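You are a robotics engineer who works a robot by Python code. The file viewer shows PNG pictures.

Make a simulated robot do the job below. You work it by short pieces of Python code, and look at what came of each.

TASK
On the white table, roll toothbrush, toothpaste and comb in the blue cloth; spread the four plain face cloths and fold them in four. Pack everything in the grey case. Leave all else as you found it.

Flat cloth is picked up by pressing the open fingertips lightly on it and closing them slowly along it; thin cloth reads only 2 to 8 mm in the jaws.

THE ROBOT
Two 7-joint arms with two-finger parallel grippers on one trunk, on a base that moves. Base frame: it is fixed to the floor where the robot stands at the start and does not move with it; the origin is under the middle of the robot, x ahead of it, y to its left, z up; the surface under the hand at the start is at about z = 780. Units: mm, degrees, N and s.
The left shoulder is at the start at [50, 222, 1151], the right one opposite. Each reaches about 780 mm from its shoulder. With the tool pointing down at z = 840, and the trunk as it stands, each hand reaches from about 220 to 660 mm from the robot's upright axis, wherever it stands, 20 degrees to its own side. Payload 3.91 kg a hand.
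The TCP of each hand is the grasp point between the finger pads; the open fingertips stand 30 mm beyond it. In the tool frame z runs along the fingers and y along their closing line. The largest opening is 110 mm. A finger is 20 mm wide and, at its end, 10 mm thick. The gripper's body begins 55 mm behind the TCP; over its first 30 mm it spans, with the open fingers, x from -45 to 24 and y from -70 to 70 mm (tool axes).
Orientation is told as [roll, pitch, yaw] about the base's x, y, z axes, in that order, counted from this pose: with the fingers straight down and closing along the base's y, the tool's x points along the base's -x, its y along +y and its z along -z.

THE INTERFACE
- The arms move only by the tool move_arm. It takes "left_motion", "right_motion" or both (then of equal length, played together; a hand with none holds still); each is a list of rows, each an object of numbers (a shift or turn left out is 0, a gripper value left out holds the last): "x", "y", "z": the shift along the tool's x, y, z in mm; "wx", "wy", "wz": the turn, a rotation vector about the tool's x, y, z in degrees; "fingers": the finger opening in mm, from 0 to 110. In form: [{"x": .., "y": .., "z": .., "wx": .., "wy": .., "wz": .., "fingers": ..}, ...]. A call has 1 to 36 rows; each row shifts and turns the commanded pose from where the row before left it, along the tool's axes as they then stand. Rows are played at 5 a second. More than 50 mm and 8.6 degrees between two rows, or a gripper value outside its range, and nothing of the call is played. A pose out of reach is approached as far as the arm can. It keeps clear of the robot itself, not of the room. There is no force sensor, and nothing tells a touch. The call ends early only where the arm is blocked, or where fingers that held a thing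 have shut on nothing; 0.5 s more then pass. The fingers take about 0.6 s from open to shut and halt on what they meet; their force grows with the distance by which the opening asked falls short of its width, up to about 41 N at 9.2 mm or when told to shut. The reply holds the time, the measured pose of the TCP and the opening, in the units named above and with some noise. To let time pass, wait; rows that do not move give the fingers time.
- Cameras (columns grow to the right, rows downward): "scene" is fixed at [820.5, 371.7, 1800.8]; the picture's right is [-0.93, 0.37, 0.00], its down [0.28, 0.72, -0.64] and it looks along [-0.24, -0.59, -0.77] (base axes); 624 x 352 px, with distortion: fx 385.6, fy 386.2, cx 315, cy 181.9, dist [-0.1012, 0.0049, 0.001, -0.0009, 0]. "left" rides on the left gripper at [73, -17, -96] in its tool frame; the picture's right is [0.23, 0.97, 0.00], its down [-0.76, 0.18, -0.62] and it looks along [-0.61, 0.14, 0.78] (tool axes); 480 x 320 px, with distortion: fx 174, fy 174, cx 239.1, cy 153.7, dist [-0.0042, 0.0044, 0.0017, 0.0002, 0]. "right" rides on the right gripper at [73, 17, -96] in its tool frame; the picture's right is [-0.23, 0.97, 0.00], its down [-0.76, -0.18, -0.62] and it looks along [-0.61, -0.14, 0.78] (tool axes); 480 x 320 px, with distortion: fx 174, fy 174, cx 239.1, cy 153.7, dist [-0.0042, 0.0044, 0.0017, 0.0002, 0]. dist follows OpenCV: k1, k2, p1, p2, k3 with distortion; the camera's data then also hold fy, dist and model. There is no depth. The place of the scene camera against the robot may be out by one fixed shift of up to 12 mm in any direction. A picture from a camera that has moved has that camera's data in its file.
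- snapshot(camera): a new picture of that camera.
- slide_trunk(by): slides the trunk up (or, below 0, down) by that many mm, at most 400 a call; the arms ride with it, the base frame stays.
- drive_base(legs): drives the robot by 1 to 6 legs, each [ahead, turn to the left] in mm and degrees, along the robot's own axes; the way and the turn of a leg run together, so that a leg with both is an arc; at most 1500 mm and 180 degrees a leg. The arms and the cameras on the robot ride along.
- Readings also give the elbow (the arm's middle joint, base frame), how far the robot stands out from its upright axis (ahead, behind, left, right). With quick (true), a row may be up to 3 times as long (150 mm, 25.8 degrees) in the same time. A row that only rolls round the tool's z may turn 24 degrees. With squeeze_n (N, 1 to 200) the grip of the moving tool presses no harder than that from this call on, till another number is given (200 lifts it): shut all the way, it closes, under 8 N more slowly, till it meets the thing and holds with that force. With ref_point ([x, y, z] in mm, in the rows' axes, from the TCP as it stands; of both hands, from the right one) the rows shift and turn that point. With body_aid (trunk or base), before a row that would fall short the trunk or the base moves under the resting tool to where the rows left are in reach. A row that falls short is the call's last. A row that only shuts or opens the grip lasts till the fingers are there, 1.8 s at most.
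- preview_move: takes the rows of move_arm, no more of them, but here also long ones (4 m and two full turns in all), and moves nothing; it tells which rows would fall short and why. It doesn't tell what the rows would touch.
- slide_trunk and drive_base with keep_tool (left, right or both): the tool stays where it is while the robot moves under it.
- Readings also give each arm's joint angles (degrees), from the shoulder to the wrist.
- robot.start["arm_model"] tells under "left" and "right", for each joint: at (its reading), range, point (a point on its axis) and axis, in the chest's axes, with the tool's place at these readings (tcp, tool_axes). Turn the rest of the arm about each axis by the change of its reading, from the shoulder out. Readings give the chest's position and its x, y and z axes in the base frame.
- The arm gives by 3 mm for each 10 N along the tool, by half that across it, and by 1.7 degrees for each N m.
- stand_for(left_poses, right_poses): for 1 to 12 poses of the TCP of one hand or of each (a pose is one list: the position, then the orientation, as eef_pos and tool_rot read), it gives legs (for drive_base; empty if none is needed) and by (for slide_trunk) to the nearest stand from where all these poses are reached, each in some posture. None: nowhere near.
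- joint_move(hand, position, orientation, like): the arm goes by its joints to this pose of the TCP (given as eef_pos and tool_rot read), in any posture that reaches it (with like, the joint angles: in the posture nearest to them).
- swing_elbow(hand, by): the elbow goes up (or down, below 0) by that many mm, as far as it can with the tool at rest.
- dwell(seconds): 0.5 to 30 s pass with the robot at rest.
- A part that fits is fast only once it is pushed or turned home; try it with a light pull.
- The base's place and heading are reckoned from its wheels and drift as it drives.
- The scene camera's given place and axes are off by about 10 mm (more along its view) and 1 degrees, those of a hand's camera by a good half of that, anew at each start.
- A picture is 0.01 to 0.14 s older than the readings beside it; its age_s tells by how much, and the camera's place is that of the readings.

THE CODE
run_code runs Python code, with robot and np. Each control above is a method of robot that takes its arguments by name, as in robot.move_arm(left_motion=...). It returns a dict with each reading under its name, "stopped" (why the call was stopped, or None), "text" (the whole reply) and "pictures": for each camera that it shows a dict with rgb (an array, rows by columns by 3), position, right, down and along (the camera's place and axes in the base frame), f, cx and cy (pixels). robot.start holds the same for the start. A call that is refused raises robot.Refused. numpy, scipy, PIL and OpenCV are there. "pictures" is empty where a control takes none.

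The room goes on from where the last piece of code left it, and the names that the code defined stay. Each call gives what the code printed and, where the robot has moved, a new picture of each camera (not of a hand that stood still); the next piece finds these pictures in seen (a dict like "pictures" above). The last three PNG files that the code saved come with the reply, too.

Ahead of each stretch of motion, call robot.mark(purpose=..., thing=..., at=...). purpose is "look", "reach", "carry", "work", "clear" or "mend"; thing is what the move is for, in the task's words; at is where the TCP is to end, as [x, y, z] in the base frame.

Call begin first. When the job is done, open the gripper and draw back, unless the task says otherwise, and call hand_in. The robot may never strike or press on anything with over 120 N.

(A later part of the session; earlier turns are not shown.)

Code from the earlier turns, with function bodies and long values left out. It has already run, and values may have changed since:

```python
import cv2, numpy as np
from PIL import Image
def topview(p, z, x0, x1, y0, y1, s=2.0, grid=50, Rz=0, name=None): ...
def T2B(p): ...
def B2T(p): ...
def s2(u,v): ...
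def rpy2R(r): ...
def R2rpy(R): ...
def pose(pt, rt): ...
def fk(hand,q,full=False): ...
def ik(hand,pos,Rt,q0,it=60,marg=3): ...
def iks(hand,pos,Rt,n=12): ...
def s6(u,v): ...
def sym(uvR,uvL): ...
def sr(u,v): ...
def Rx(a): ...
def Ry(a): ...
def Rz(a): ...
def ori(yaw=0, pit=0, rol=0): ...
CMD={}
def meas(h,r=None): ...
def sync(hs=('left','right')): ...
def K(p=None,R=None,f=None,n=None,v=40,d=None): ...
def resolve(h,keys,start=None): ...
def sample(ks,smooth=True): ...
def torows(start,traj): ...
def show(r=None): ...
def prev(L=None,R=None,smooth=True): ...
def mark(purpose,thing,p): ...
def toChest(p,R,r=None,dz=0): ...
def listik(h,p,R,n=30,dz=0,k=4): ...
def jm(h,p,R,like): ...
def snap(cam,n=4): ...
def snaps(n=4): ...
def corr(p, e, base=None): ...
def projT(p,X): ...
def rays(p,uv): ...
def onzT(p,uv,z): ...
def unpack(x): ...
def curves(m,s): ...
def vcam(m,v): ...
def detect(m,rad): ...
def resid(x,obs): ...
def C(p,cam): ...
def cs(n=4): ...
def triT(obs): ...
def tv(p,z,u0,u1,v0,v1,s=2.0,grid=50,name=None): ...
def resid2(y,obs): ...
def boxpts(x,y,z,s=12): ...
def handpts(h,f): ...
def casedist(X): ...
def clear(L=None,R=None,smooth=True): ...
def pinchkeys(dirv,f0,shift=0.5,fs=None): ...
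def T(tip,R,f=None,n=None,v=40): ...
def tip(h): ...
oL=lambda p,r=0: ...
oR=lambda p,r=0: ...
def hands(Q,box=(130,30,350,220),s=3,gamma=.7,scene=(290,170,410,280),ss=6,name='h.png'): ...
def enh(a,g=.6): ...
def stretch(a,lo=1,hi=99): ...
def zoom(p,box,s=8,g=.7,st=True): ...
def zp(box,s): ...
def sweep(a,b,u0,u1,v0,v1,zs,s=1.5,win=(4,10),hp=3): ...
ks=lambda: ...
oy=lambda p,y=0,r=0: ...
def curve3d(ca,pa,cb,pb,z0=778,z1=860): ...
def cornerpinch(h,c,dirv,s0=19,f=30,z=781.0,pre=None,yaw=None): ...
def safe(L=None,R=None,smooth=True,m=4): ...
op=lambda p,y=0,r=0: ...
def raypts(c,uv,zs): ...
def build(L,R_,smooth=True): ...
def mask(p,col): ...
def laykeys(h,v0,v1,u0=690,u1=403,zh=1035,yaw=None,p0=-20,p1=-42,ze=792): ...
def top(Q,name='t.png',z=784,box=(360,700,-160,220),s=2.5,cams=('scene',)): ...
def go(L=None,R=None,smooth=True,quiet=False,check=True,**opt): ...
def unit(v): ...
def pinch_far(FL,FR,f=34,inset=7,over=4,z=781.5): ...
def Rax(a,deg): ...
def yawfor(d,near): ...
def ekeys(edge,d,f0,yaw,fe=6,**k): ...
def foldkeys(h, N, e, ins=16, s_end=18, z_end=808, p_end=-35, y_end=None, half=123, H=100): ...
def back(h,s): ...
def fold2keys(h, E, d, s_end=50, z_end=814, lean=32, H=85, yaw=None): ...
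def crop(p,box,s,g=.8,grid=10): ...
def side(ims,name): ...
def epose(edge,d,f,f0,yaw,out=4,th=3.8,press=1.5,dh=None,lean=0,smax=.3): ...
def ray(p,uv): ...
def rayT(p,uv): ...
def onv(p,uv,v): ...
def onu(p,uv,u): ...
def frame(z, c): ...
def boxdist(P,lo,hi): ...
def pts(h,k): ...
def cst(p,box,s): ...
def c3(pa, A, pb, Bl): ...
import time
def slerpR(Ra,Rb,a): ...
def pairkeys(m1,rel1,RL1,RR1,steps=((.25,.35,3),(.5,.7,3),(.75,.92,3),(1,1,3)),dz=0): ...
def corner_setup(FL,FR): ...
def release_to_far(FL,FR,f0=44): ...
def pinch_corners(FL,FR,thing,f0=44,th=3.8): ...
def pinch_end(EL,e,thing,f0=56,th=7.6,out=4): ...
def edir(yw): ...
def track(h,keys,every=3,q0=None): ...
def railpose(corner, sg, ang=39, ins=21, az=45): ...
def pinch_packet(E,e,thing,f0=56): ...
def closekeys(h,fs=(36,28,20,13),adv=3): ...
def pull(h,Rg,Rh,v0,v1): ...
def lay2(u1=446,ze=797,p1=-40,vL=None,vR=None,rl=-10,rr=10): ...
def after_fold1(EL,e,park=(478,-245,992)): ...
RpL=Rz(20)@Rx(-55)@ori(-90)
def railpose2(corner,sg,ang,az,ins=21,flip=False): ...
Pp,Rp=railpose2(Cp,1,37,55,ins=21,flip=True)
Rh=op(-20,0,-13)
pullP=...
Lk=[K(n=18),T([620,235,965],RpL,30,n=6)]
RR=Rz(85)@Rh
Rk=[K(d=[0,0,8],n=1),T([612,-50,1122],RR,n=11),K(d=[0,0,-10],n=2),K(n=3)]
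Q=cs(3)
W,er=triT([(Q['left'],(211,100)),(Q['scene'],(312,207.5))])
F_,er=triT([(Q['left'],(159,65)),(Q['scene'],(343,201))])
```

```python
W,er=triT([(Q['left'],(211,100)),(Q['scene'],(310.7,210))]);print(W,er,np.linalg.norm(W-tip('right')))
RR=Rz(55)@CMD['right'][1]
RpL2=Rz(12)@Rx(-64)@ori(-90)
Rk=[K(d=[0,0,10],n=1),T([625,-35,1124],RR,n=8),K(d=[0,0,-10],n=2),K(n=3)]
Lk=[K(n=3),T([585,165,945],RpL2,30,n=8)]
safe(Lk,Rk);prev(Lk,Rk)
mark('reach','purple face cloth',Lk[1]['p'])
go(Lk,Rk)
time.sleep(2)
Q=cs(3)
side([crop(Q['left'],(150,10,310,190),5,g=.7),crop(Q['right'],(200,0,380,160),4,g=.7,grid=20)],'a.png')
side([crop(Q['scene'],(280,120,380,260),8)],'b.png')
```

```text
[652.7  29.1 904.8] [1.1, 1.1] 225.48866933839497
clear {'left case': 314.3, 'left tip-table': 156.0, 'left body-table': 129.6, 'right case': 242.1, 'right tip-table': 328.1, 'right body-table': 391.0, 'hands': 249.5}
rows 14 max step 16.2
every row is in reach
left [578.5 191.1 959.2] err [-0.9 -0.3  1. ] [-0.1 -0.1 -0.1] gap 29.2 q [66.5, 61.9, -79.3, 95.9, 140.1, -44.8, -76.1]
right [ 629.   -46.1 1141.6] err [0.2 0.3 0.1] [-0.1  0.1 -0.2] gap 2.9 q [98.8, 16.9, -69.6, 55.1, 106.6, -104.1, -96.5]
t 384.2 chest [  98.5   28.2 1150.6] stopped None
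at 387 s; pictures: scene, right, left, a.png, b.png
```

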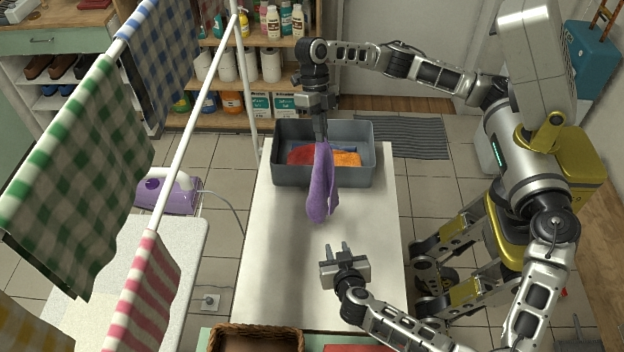

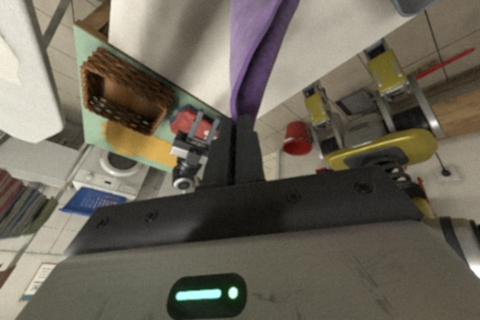

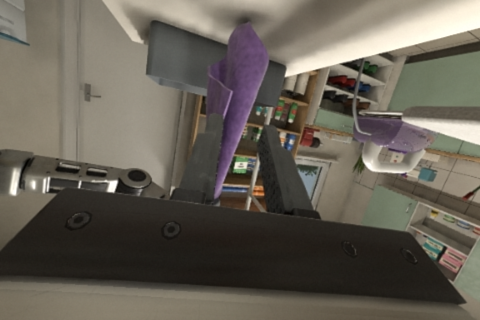

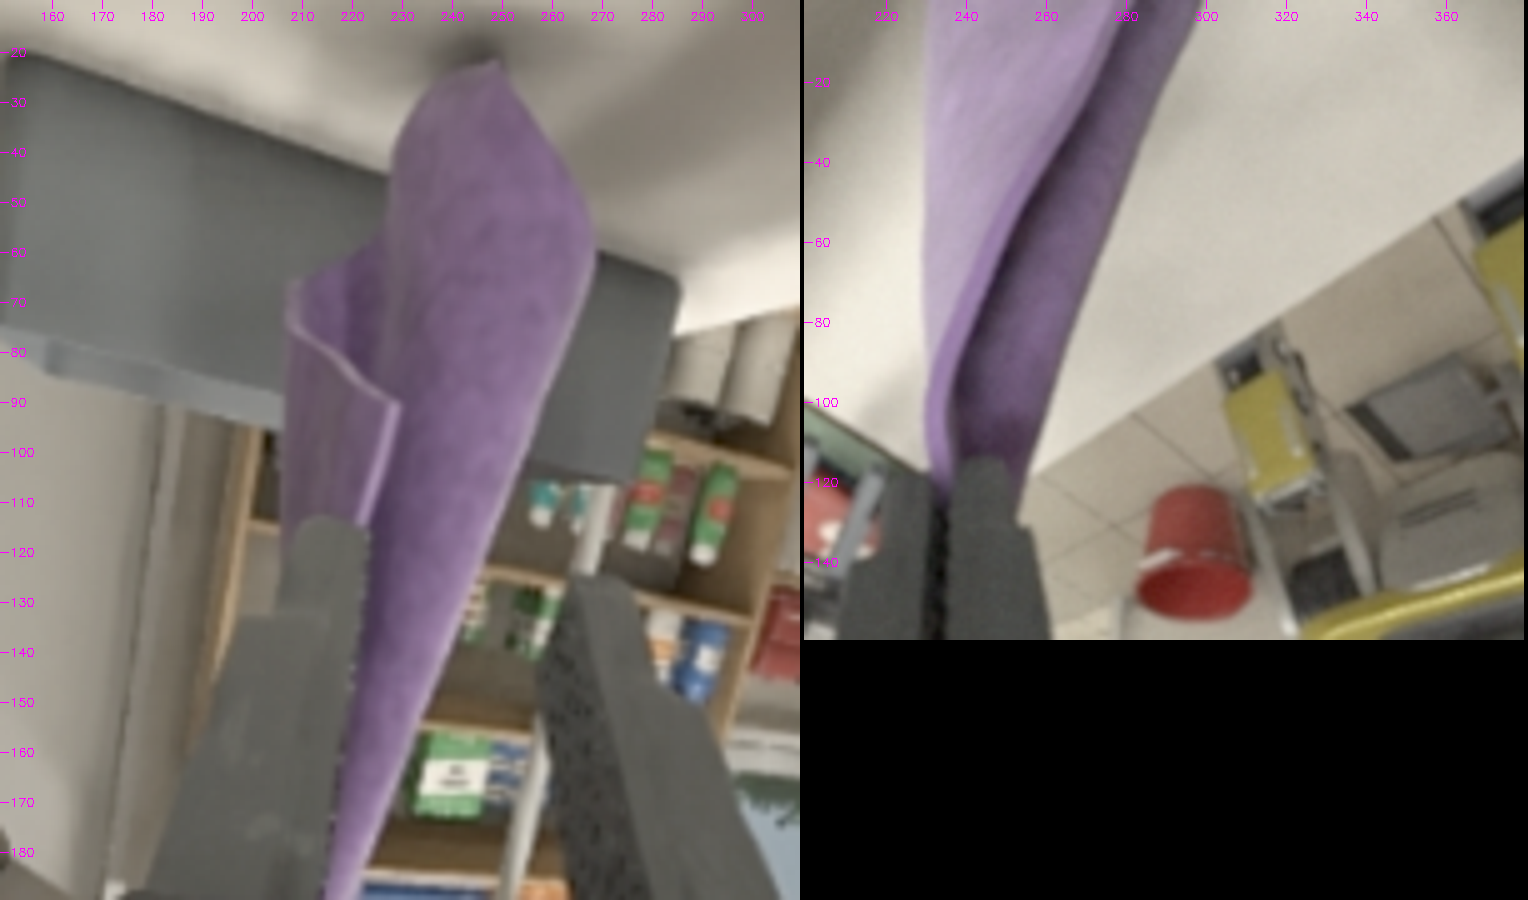

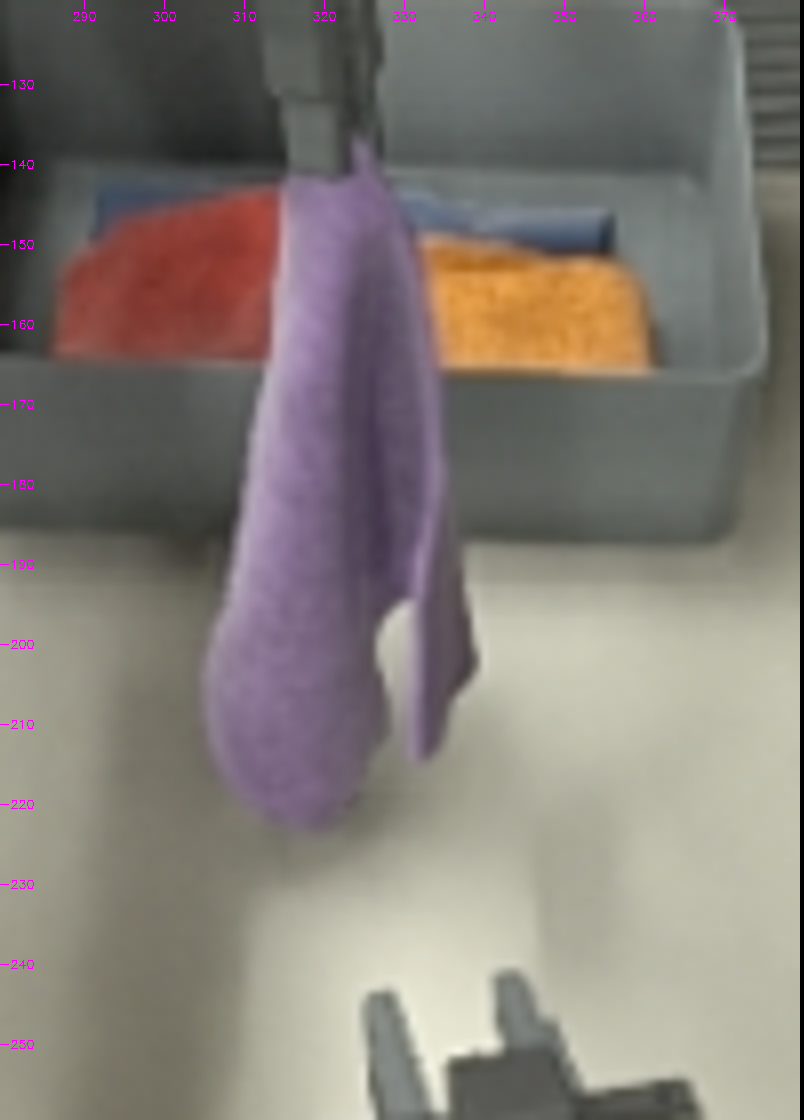

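```python
W,er=triT([(Q['left'],(229,90.5)),(Q['scene'],(331.7,214.5))]);print(W,er,np.linalg.norm(W-tip('right')))
F_,er=triT([(Q['left'],(207,73)),(Q['scene'],(339,202))]);print(F_,er)
E1=c3(Q['left'],[(226.5,100),(223.5,112)],Q['scene'],[(331.7,214.5),(331.5,200),(332,190),(334,178),(333.5,165)])
print(unit(F_-W),unit(E1[1]-W))
o,d=rayT(Q['left'],(229,90.5));Pz=np.array([o+d*s for s in range(190,260,10)]);print(np.c_[Pz.round(),projT(Q['scene'],Pz).round(1),np.linalg.norm(Pz-tip('right'),axis=1).round()])
```

```text
[595.3  43.3 905.4] [3.0, 3.0] 224.78198326378387
[571.6 -21.3 878.9] [0.5, 0.5]
(226.5, 100) [594.   51.9 918.8] [1.4, 1.4]
(223.5, 112) [593.1  57.5 935. ] [0.1, 0.1]
[-0.32141392 -0.87609027 -0.35938688] [-0.0668622   0.43156509  0.89960048]
[[583.  109.  913.  335.1 233.7 251. ]
 [585.   99.  912.  334.2 230.8 246. ]
 [587.   89.  910.  333.4 228.  242. ]
 [590.   80.  909.  332.6 225.2 237. ]
 [592.   70.  908.  331.8 222.4 234. ]
 [594.   60.  907.  331.  219.7 230. ]
 [597.   51.  906.  330.2 217.  227. ]]
at 387 s; pictures: none, as the robot has not moved
```

```python
QW=Q;sync(('left',))
W=np.array([594.5,44,905.]);a_lo=unit(F_-W);a_up=unit(tip('right')-W+[0,30,0])
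Rw=Rz(-4)@Rx(-66)@ori(-90);zt=Rw[:,2];Pw=W+a_lo*19+a_up*9;print(zt,Pw)
Lk=[T(Pw-zt*40,Rw,30,n=6)]
track('left',Lk+[T(Pw,Rw,30,n=3)])
safe(Lk,None);prev(Lk+[T(Pw,Rw,30,n=3)],None)
go(Lk,None)
Q=cs(3)
print(projT(Q['left'],[W]))
side([crop(Q['left'],(170,30,310,190),6,g=.7),crop(Q['scene'],(300,170,360,250),12)],'a.png')
```

```text
[-0.06372571 -0.91132011 -0.40673664] [589.8828996   25.19022996 906.97007211]
3 [592, 108, 936] [67, 51, -80, 88, 140, -49, -79] 0.0
6 [592, 62, 923] [67, 40, -80, 79, 140, -55, -83] 0.0
9 [590, 25, 907] [66, 36, -81, 78, 139, -51, -82] 0.001
clear {'left case': 212.3, 'left tip-table': 134.1, 'left body-table': 102.8, 'hands': 185.5}
rows 9 max step 20.5
every row is in reach
left [594.4  89.2 935. ] err [ 0.1  0.2 -0.4] [ 0.2 -0.3  0. ] gap 29.2 q [67.0, 40.4, -80.1, 79.4, 140.0, -54.6, -83.2]
right [ 629.   -46.  1141.7] err [0.2 0.5 0.2] [-0.1  0.1  0.2] gap 2.9 q [98.9, 16.8, -69.5, 54.8, 106.6, -104.3, -97.0]
t 390.5 chest [  98.4   28.4 1150.4] stopped None
[[246.20705643 107.79096364]]
at 391 s; pictures: scene, left, a.png
```

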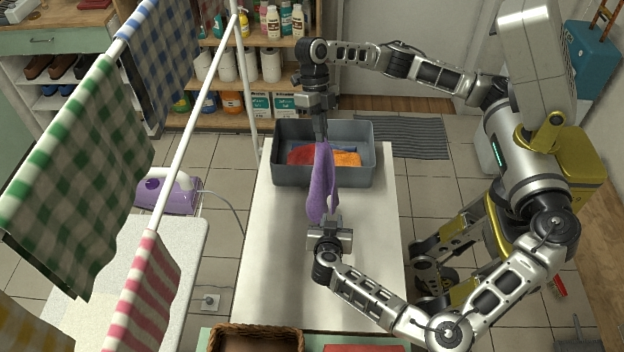

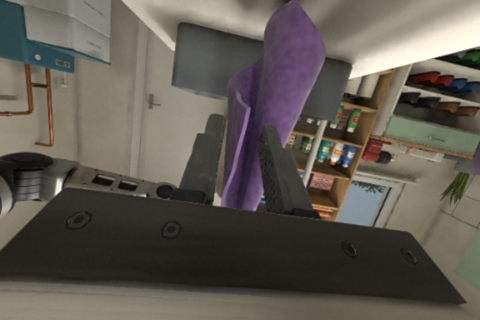

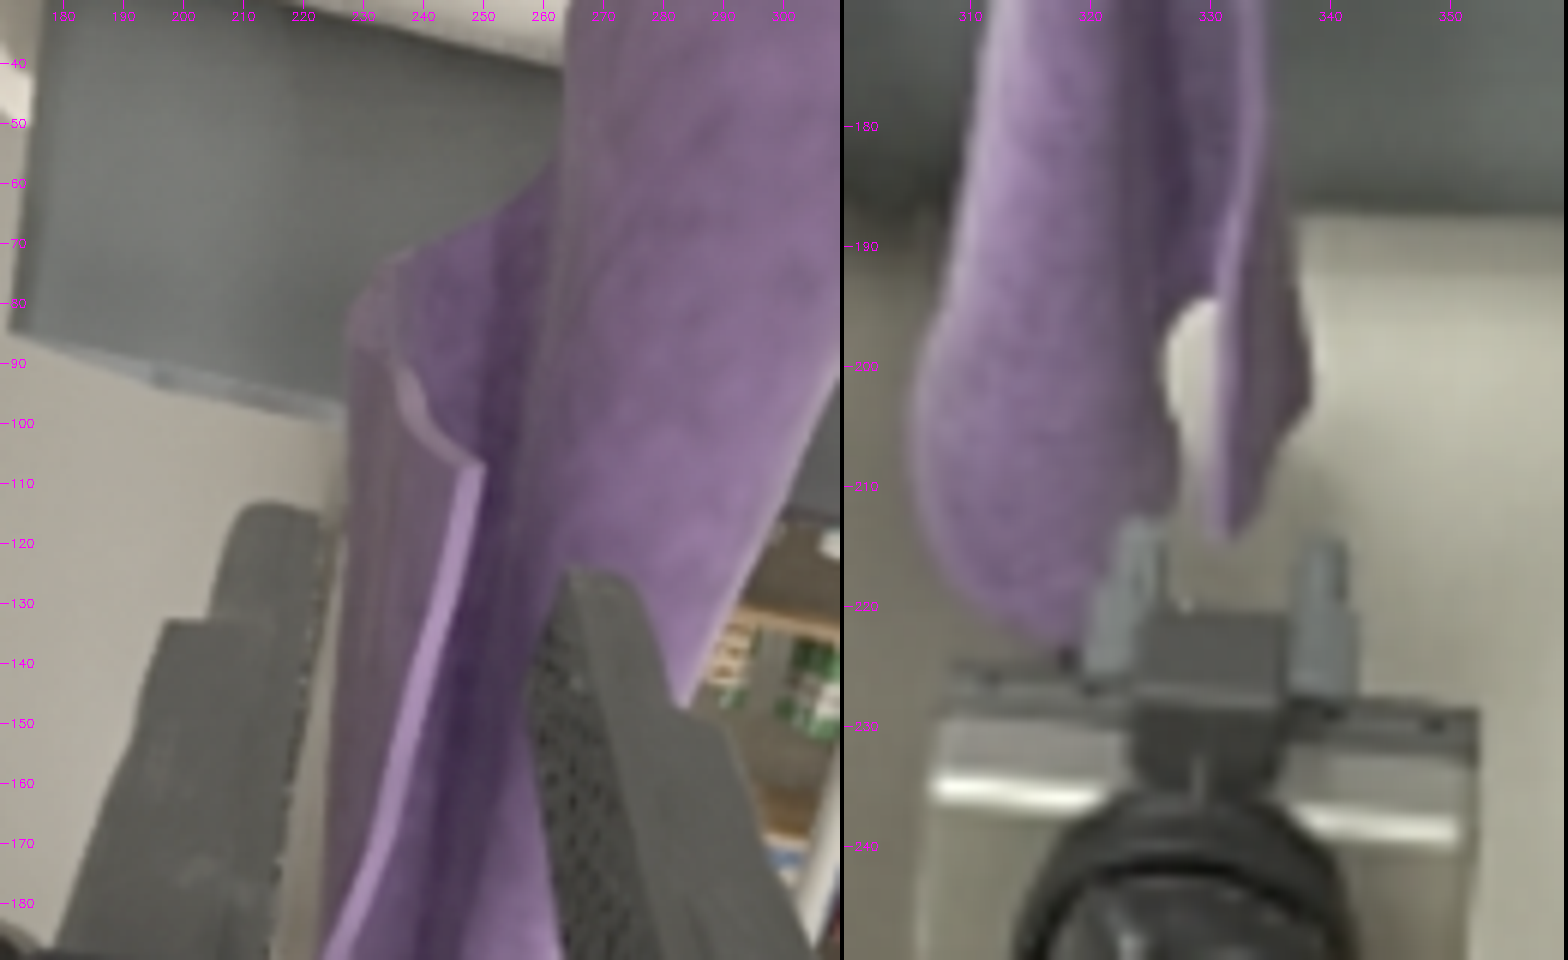

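```python
W,er=triT([(QW['left'],(228.5,90.5)),(Q['left'],(248.5,107)),(Q['scene'],(331.2,214.7))]);print(W,er)
Pw=W+a_lo*19+a_up*9
go([T(Pw,Rw,28,n=4),K(f=14,n=1),K(f=0,n=1),K(n=2)],None,smooth=False)
Q=cs(3);print(np.linalg.norm(tip('left')-tip('right')))
side([crop(Q['left'],(170,30,310,190),6,g=.7),crop(Q['scene'],(300,170,360,250),12)],'a.png')
```

```text
[595.9  42.9 904.6] [1.8, 0.8, 2.2]
left [593.5  51.2 918.1] err [ 0.3 -0.2 -0.7] [-0.  -0.2  0.1] gap 2.9 q [66.5, 35.2, -82.3, 77.7, 139.4, -50.3, -82.9]
right [ 629.1  -46.1 1141.6] err [0.3 0.4 0.1] [-0.1  0.1  0.2] gap 2.9 q [98.9, 16.7, -69.5, 54.7, 106.6, -104.4, -97.1]
t 393.3 chest [  98.5   28.3 1149.9] stopped None
218.30179367227814
at 393 s; pictures: scene, left, a.png
```

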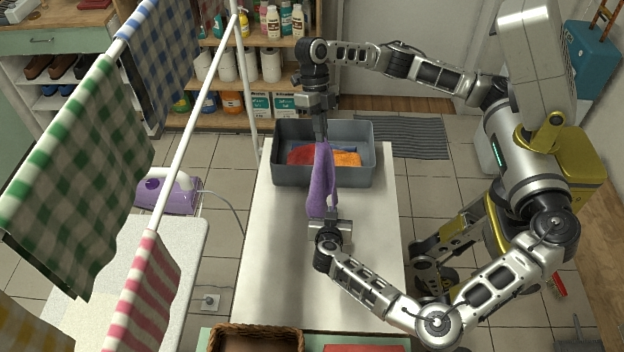

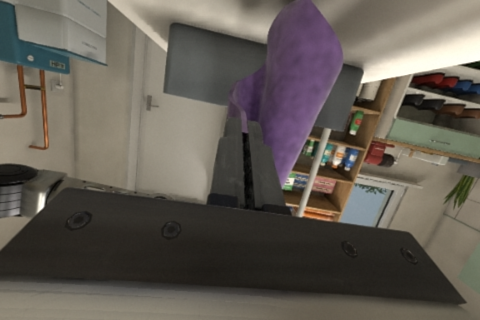

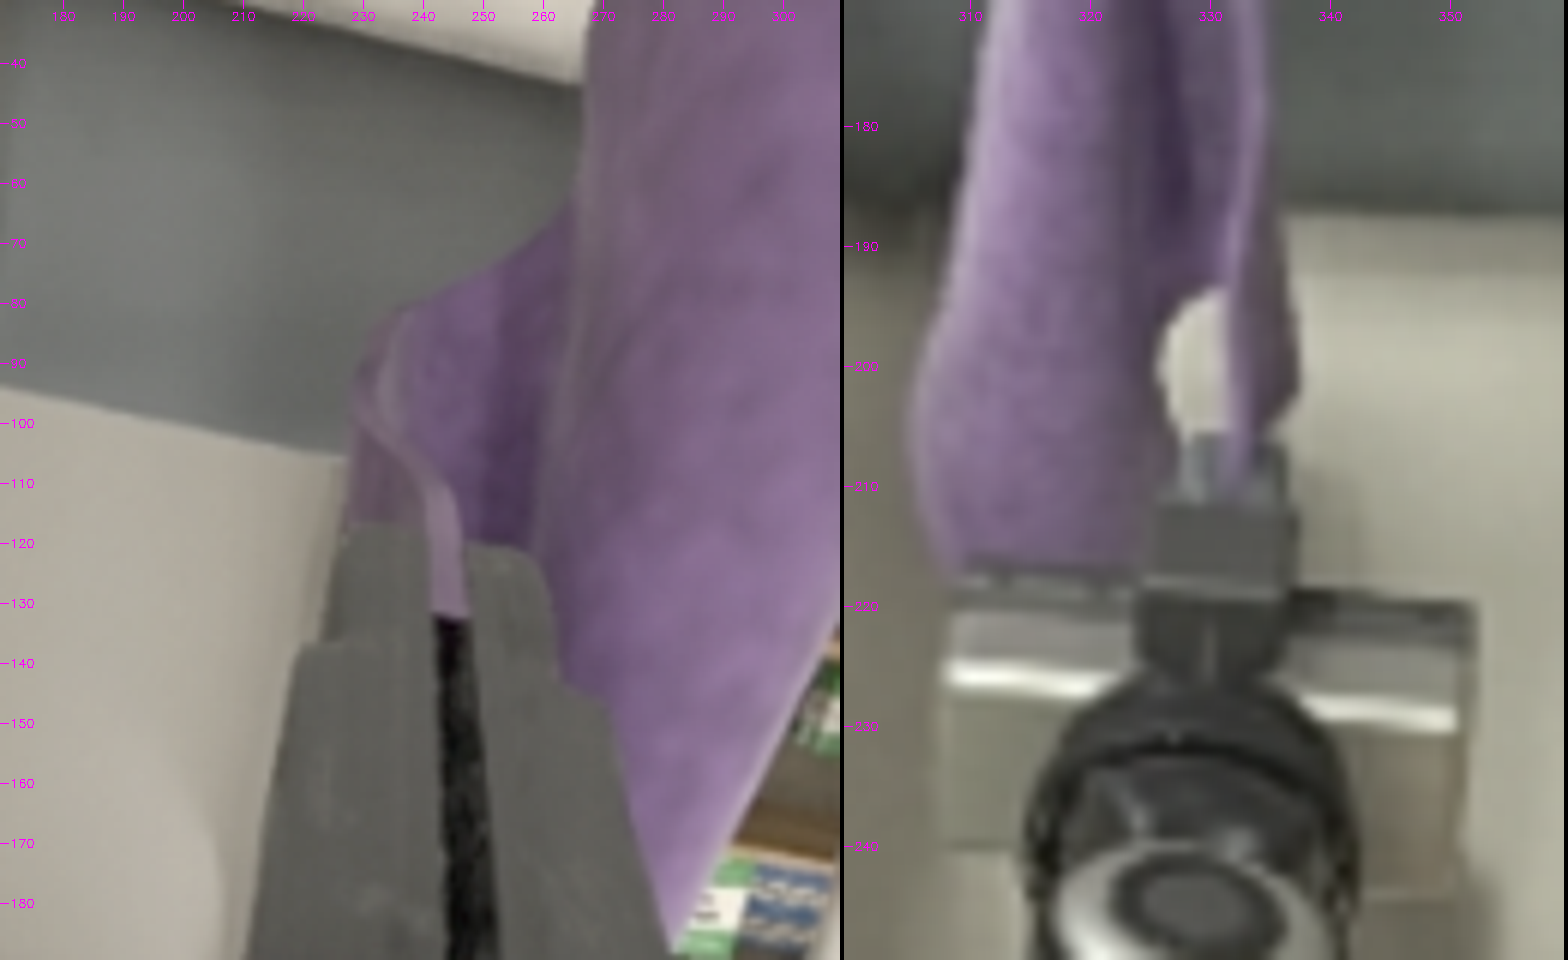

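```python
Lk,Rk=pairkeys([698,92,1052],[0,216,0],op(-20,-90,-4),op(-20,90,14),dz=24)
for a,b in zip(Lk,Rk): print((a['p']+a['R'][:,2]*30).round(),(b['p']+b['R'][:,2]*30).round())
safe(Lk,Rk);prev(Lk,Rk)
mark('work','purple face cloth',Lk[-1]['p'])
go(Lk+[K(n=2)],Rk+[K(n=2)])
Q=cs(3)
side([crop(Q['left'],(100,0,400,220),3,g=.7,grid=20),crop(Q['right'],(100,0,400,220),3,g=.7,grid=20)],'a.png')
```

```text
[617.  79. 955.] [ 645.  -41. 1128.]
[ 643.  127. 1001.] [ 663.  -40. 1126.]
[ 670.  168. 1032.] [ 681.  -32. 1099.]
[ 698.  200. 1052.] [ 698.  -16. 1052.]
clear {'left case': 194.5, 'left tip-table': 134.2, 'left body-table': 115.0, 'right case': 201.9, 'right tip-table': 265.8, 'right body-table': 324.8, 'hands': 150.3}
rows 12 max step 27.0
every row is in reach
left [ 688.   202.2 1080.4] err [0.3 0.3 0.3] [ 0.1 -0.1  0.1] gap 2.9 q [112.7, 32.3, -106.2, 75.9, 98.5, -73.8, -46.2]
right [ 687.9  -21.9 1079.6] err [0.2 0.9 0.2] [ 0.1 -0.1 -0.1] gap 2.9 q [97.7, 18.6, -82.3, 69.6, 86.0, -78.9, -36.1]
t 396.3 chest [  98.4   28.4 1150. ] stopped None
at 397 s; pictures: scene, right, left, a.png
```

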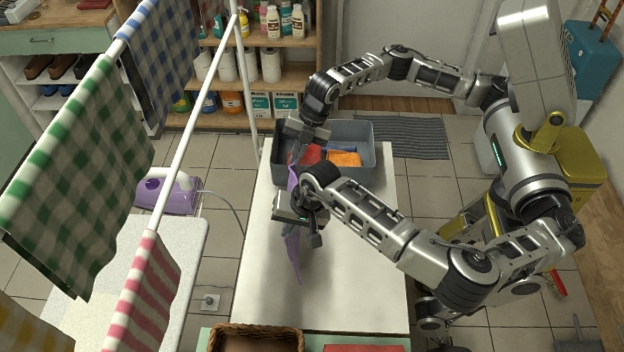

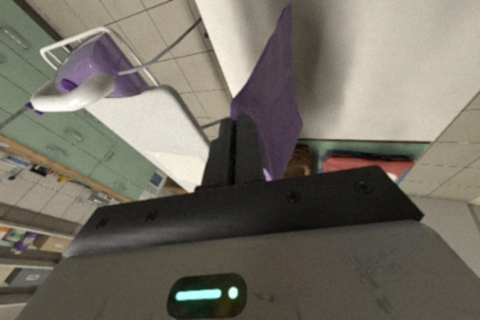

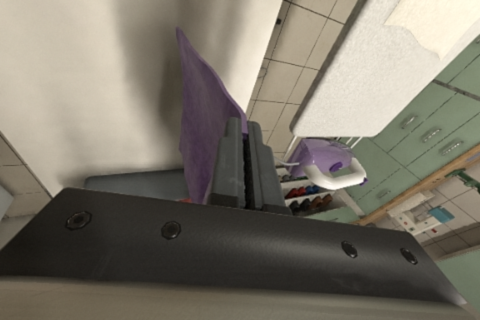

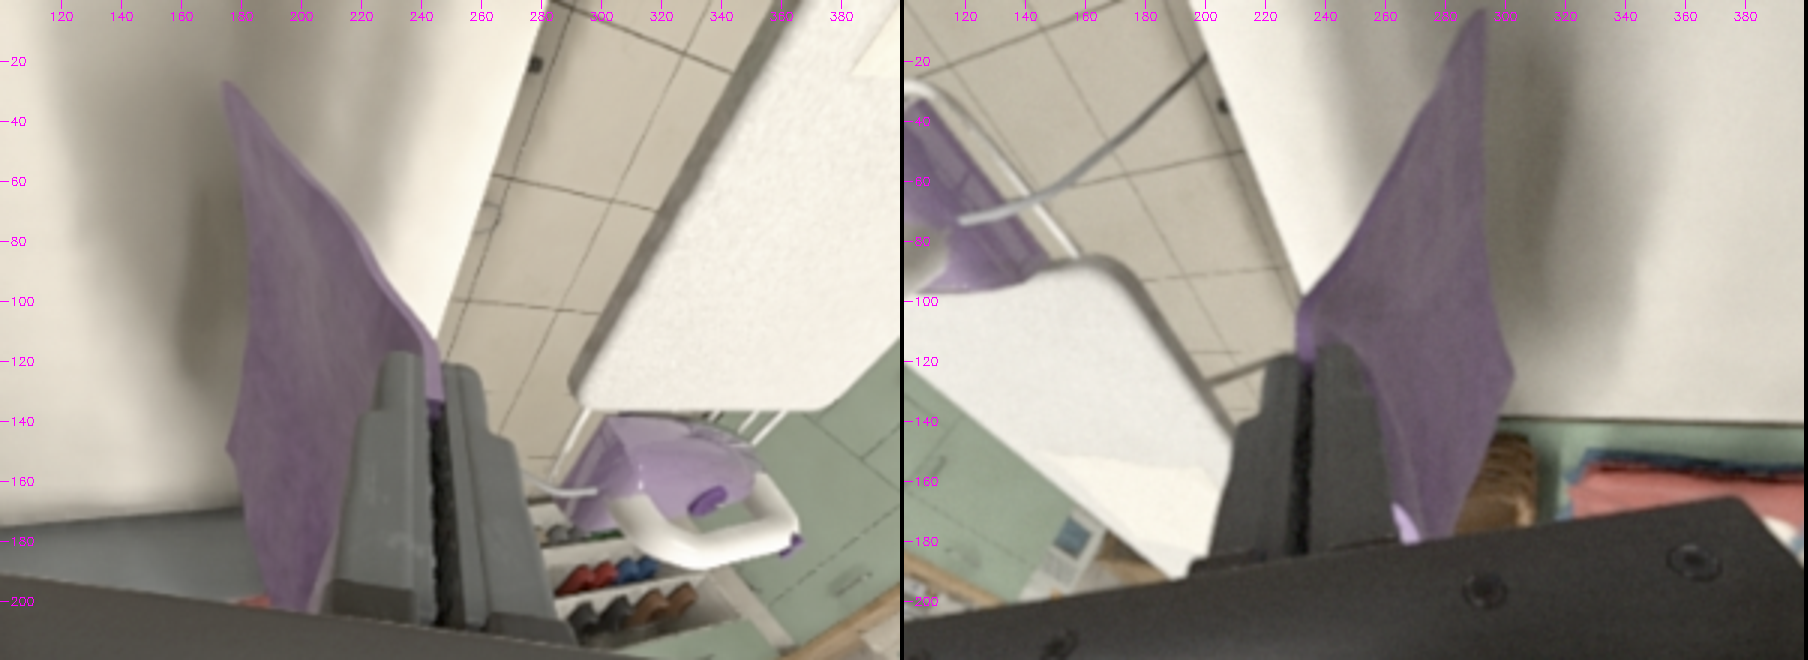

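```python
Lk,Rk=lay2(u1=445,rl=-4,rr=10)
safe(Lk,Rk);prev(Lk,Rk)
mark('work','purple face cloth',Lk[-1]['p'])
go(Lk,Rk)
Q=cs(3)
top(Q,'t.png',z=784,box=(380,720,-80,250),s=1.6,cams=('scene','left','right'))
```

```text
clear {'left case': 312.1, 'left tip-table': 8.9, 'left body-table': 61.9, 'right case': 37.4, 'right tip-table': 8.0, 'right body-table': 58.7, 'hands': 139.6}
rows 17 max step 32.9
every row is in reach
left [425.7 202.3 819.6] err [ 0.   0.7 -0.3] [ 0.1 -0.1 -0.1] gap 2.9 q [72.3, 52.6, -125.4, 138.9, 1.6, -77.3, 23.1]
right [426.2 -18.8 819.7] err [0.4 1.2 0.1] [-0.  -0.2 -0.1] gap 2.9 q [63.8, 26.7, -112.8, 129.4, 8.9, -89.0, 28.1]
t 401.6 chest [  98.6   28.3 1149.6] stopped None
at 402 s; pictures: scene, right, left, t.png
```

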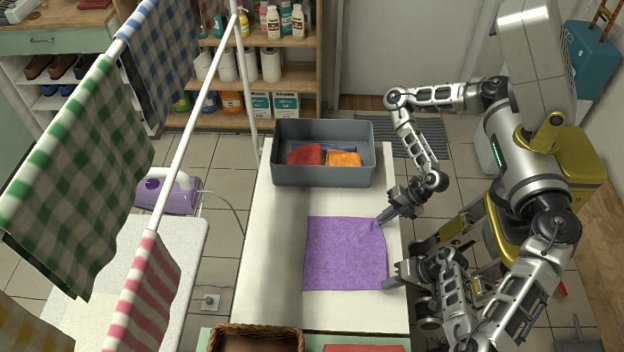

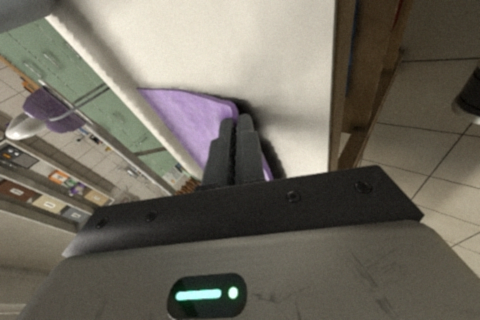

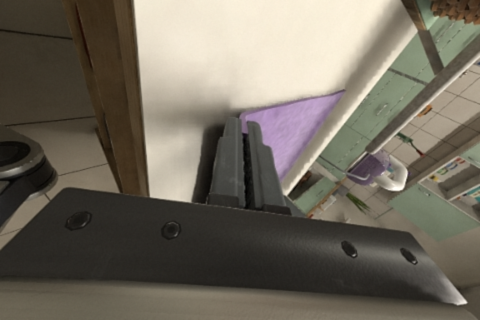

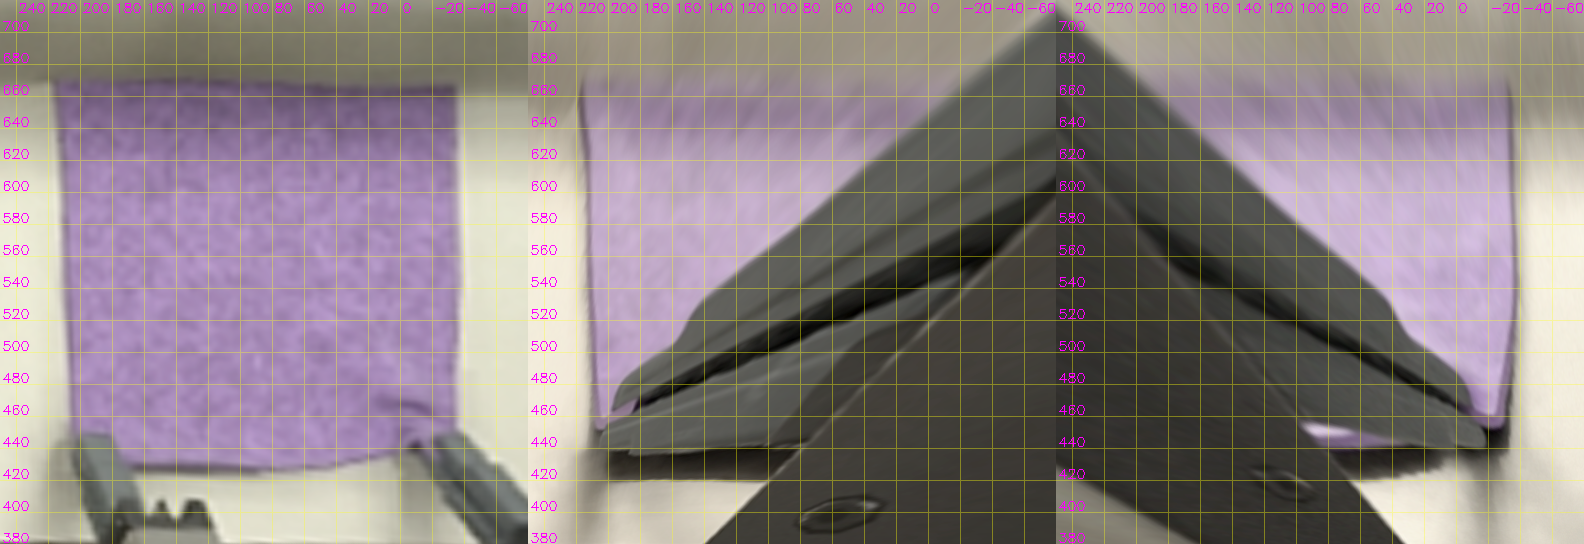

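```python
FL=np.array([668,216.]);FR=np.array([666,-35.])
Lk,Rk=release_to_far(FL,FR)
e,n,dL,dR,yL,yR=corner_setup(FL,FR)
_,dnL,cL=ekeys(FL,dL,44,yL);_,dnR,cR=ekeys(FR,dR,44,yR)
safe(Lk,Rk);prev(Lk+[dnL]+cL,Rk+[dnR]+cR)
mark('clear','purple face cloth',Lk[2]['p'])
go(Lk[:3],Rk[:3],quiet=True)
Qa=cs(3)
mark('reach','purple face cloth',dnL['p'])
go(Lk[3:],Rk[3:])
Q=cs(4)
top(Qa,'t.png',z=784,box=(380,720,-80,250),s=1.6,cams=('scene','left','right'))
Image.fromarray(enh(np.hstack([tv(Q['left'],784,620,710,160,260,6,10),tv(Q['right'],784,620,710,-80,20,6,10)]),.8)).save('u.png')
```

```text
clear {'left case': 300.9, 'left tip-table': 6.1, 'left body-table': 66.3, 'right case': 65.4, 'right tip-table': 5.2, 'right body-table': 63.1, 'hands': 110.6}
rows 28 max step 39.3
every row is in reach
left [655.8 204.8 835. ] err [-0.6  0.2  0.1] [ 0.1 -0.1 -0. ] gap 44.3 q [81.2, 24.7, -100.4, 58.6, 93.9, -74.5, -11.6]
right [655.8 -22.3 835.3] err [1.1 1.2 0.4] [-0.  -0.  -0.1] gap 44.6 q [72.1, 4.0, -79.5, 44.6, 74.5, -84.0, -5.3]
t 410.9 chest [  98.6   28.4 1151.3] stopped None
at 411 s; pictures: scene, right, left, t.png, u.png
```

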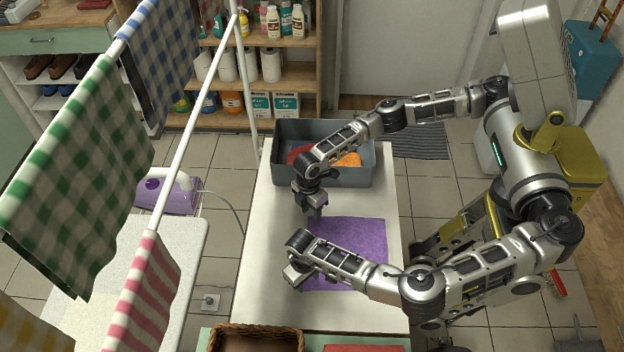

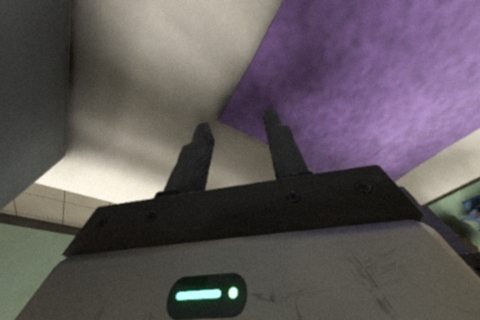

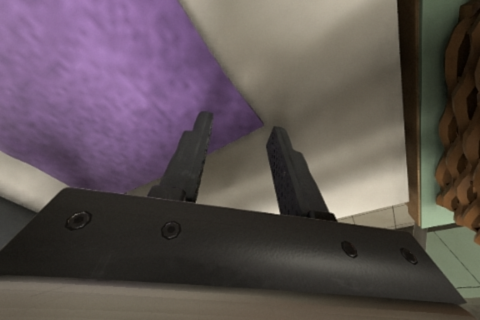

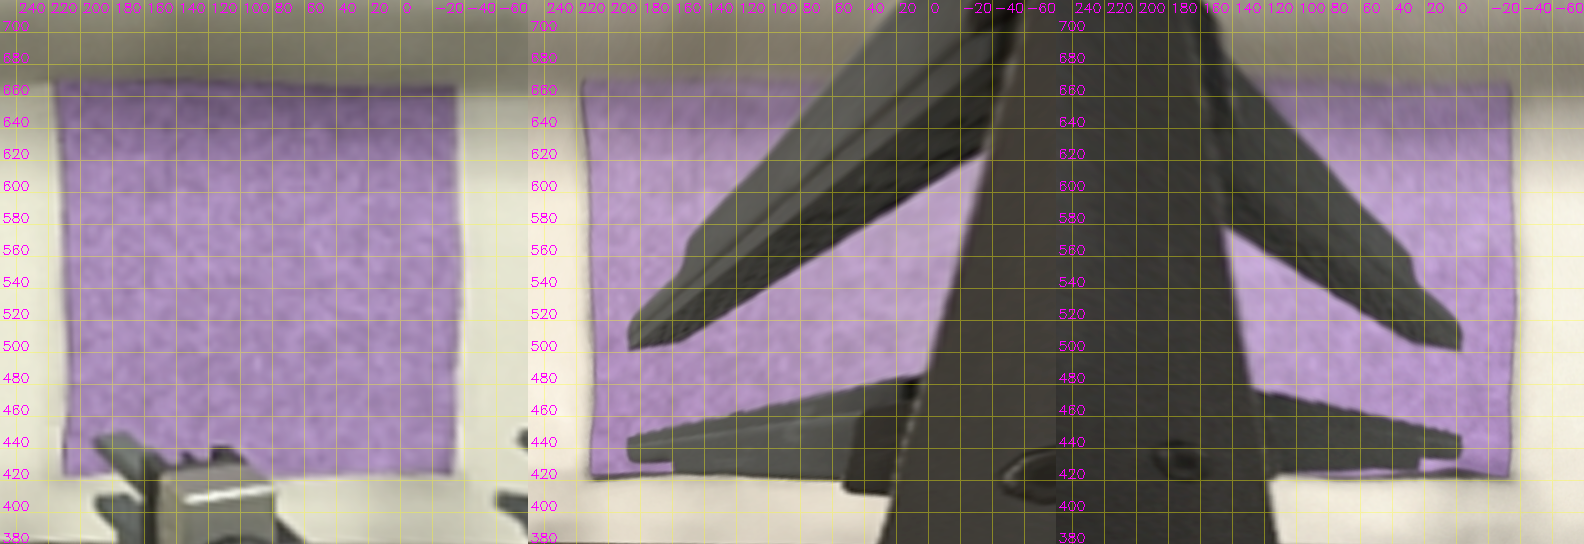

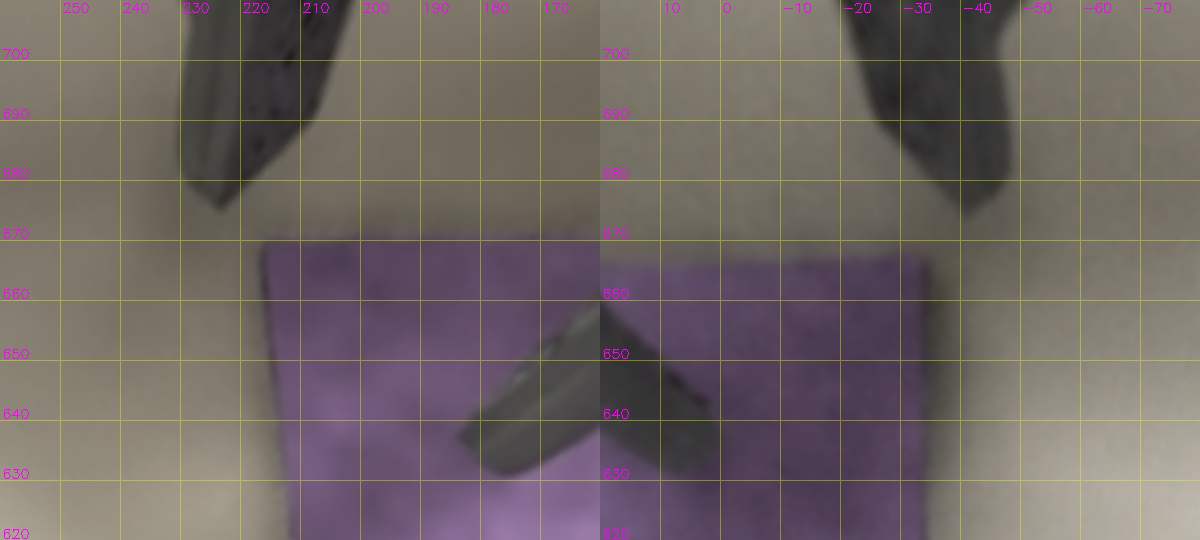

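```python
show() if False else None
Q=cs(3)
top(Q,'t.png',780,box=(380,860,-380,330),s=1.4,cams=['scene'])
```

```text
at 411 s; pictures: t.png
```

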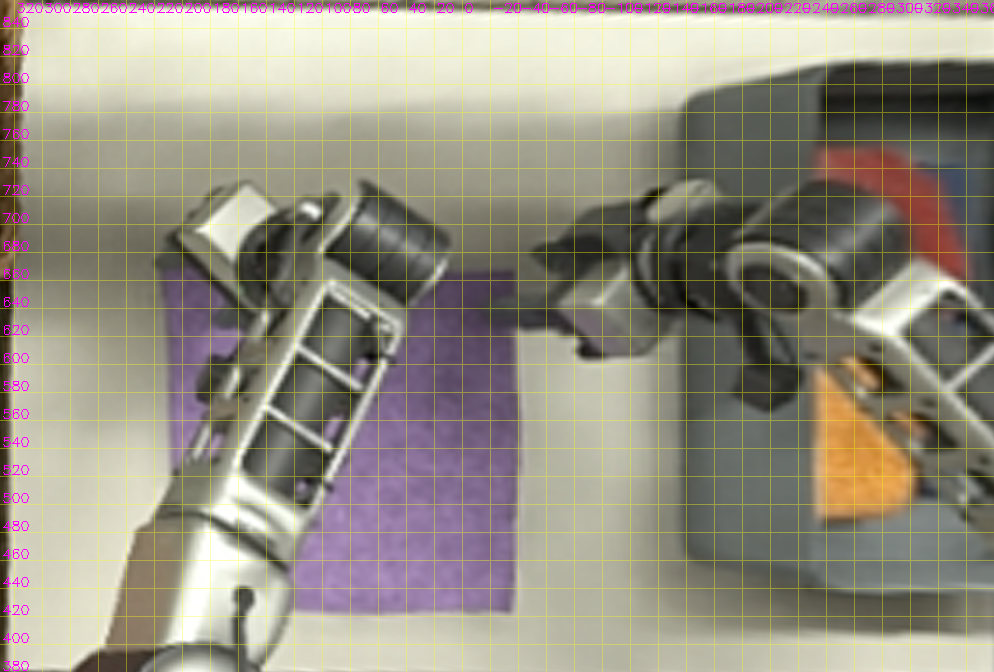

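```python
pinch_corners([669.5,216.5],[667,-35],'purple face cloth')
Q=cs(3);hands(Q)
```

```text
clear {'left case': 299.7, 'left tip-table': -1.0, 'left body-table': 82.3, 'right case': 58.7, 'right tip-table': -1.0, 'right body-table': 82.3, 'hands': 111.9}
left [658.4 205.4 812.1] err [0.5 0.2 1.2] [ 0. -0. -0.] gap 44.6 q [78.4, 22.8, -100.2, 54.3, 93.3, -72.7, -13.8]
right [655.4 -23.1 811.8] err [-0.3  0.3  0.9] [ 0.1 -0.1 -0. ] gap 44.3 q [70.0, 2.6, -79.7, 41.1, 73.4, -81.4, -7.2]
t 411.9 chest [  97.9   28.3 1151.5] stopped None
left [646.3 193.3 813. ] err [ 0.1 -0.5  1.5] [-0.3  0.1 -0. ] gap 3.6 q [78.2, 22.7, -100.0, 53.9, 98.8, -74.0, -15.6]
right [643.3 -10.9 812.8] err [-0.9  0.9  1.3] [ 0.3 -0.   0.2] gap 4.0 q [69.1, 2.5, -77.2, 41.2, 76.4, -82.8, -8.3]
t 413.9 chest [  98.1   28.2 1151.1] stopped None
at 414 s; pictures: scene, right, left, h.png
```

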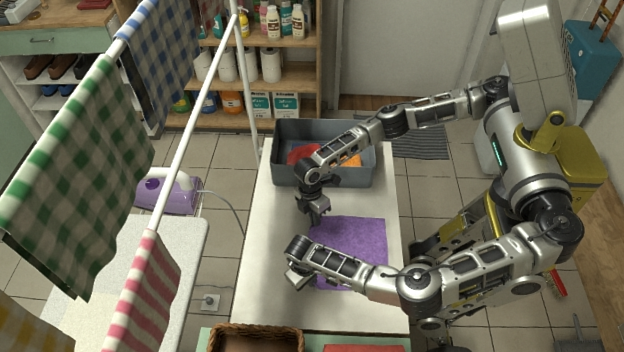

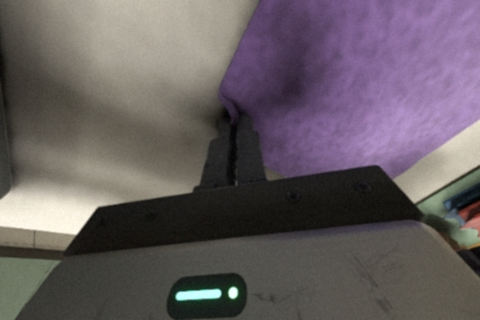

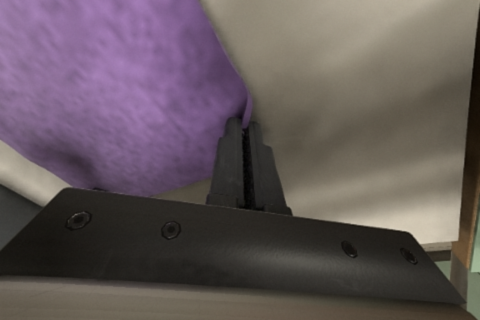

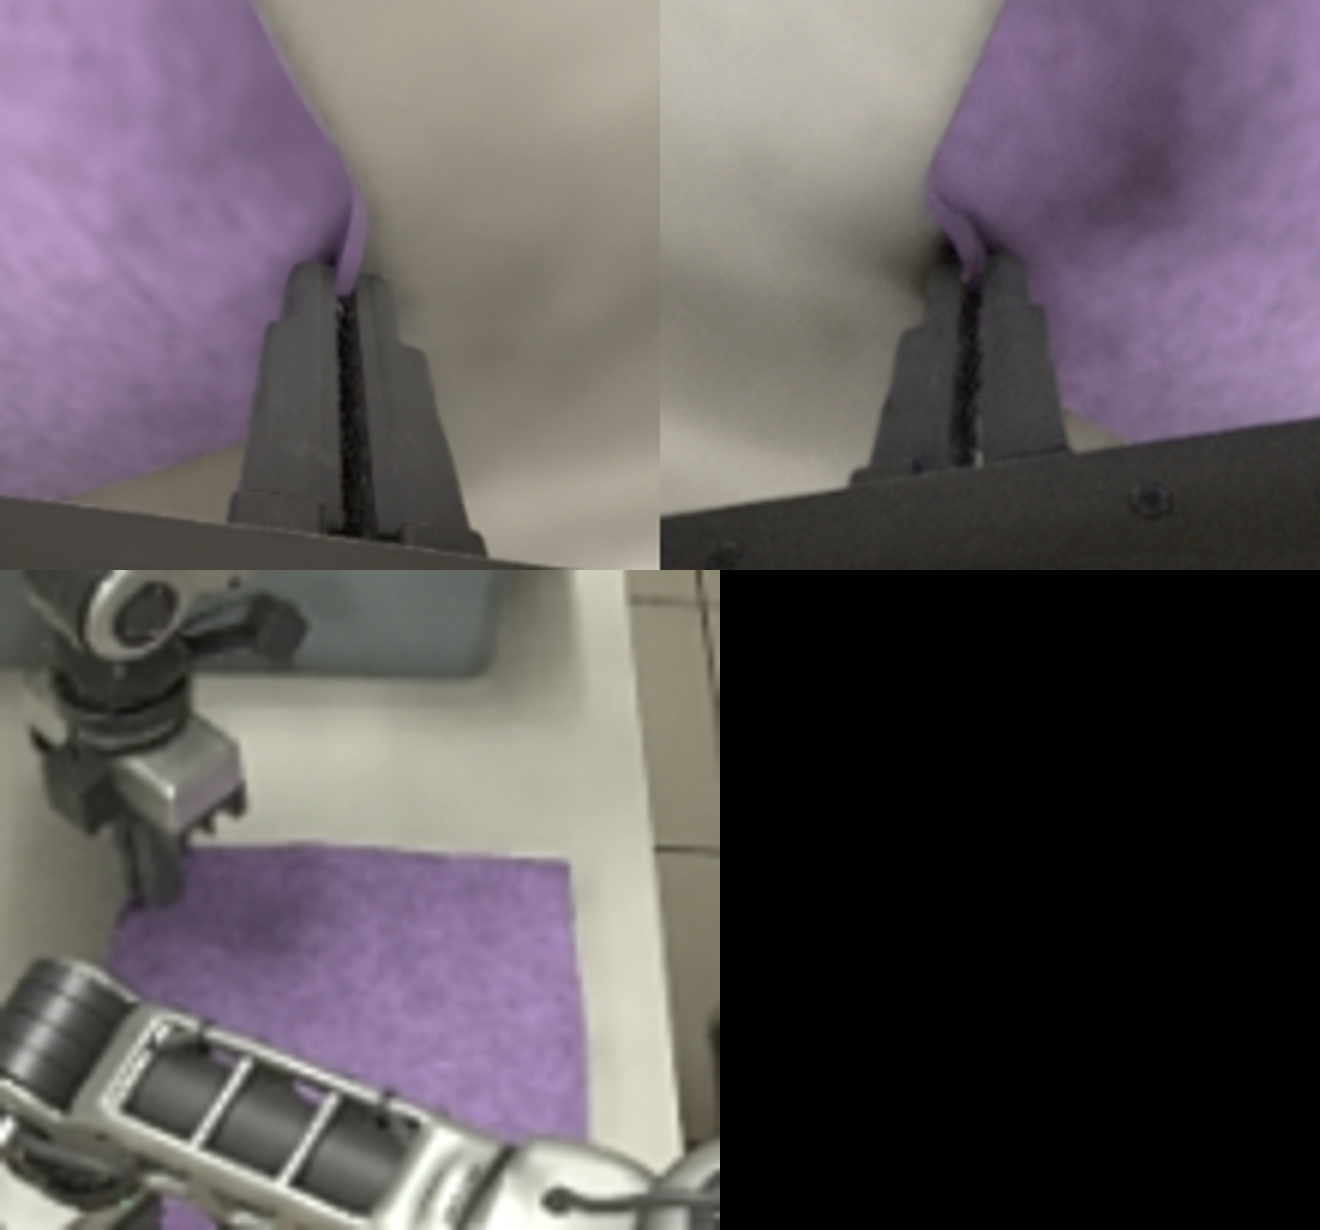

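```python
NL=np.array([422,210.]);NR=np.array([423,-34.]);e=unit(NL-NR)
Lk=[K(d=[0,0,10],n=1)]+foldkeys('left',NL,e,ins=21,s_end=36,z_end=803,H=96)
Rk=[K(d=[0,0,10],n=1)]+foldkeys('right',NR,e,ins=17,s_end=34,z_end=803,H=96)
safe(Lk,Rk)
mark('work','purple face cloth',Lk[-1]['p']);go(Lk,Rk)
Q=cs(3);hands(Q)
top(Q,'t.png',783,box=(380,700,-100,280),s=2.5,cams=['scene'])
```

```text
clear {'left case': 294.8, 'left tip-table': 10.1, 'left body-table': 66.5, 'right case': 66.6, 'right tip-table': 10.0, 'right body-table': 73.0, 'hands': 90.6}
left [440.5 187.6 828.9] err [-0.4 -1.5  1.3] [-0.5  0.1 -0.2] gap 2.9 q [80.8, 45.6, -125.3, 136.7, 17.7, -77.9, 22.0]
right [438.2 -16.5 828.6] err [-1.5  0.4  1. ] [0.7 0.  0.3] gap 4.0 q [69.5, 21.9, -110.3, 125.8, 24.8, -92.0, 21.8]
t 416.8 chest [  98.6   28.4 1150.3] stopped None
at 417 s; pictures: scene, right, left, h.png, t.png
```

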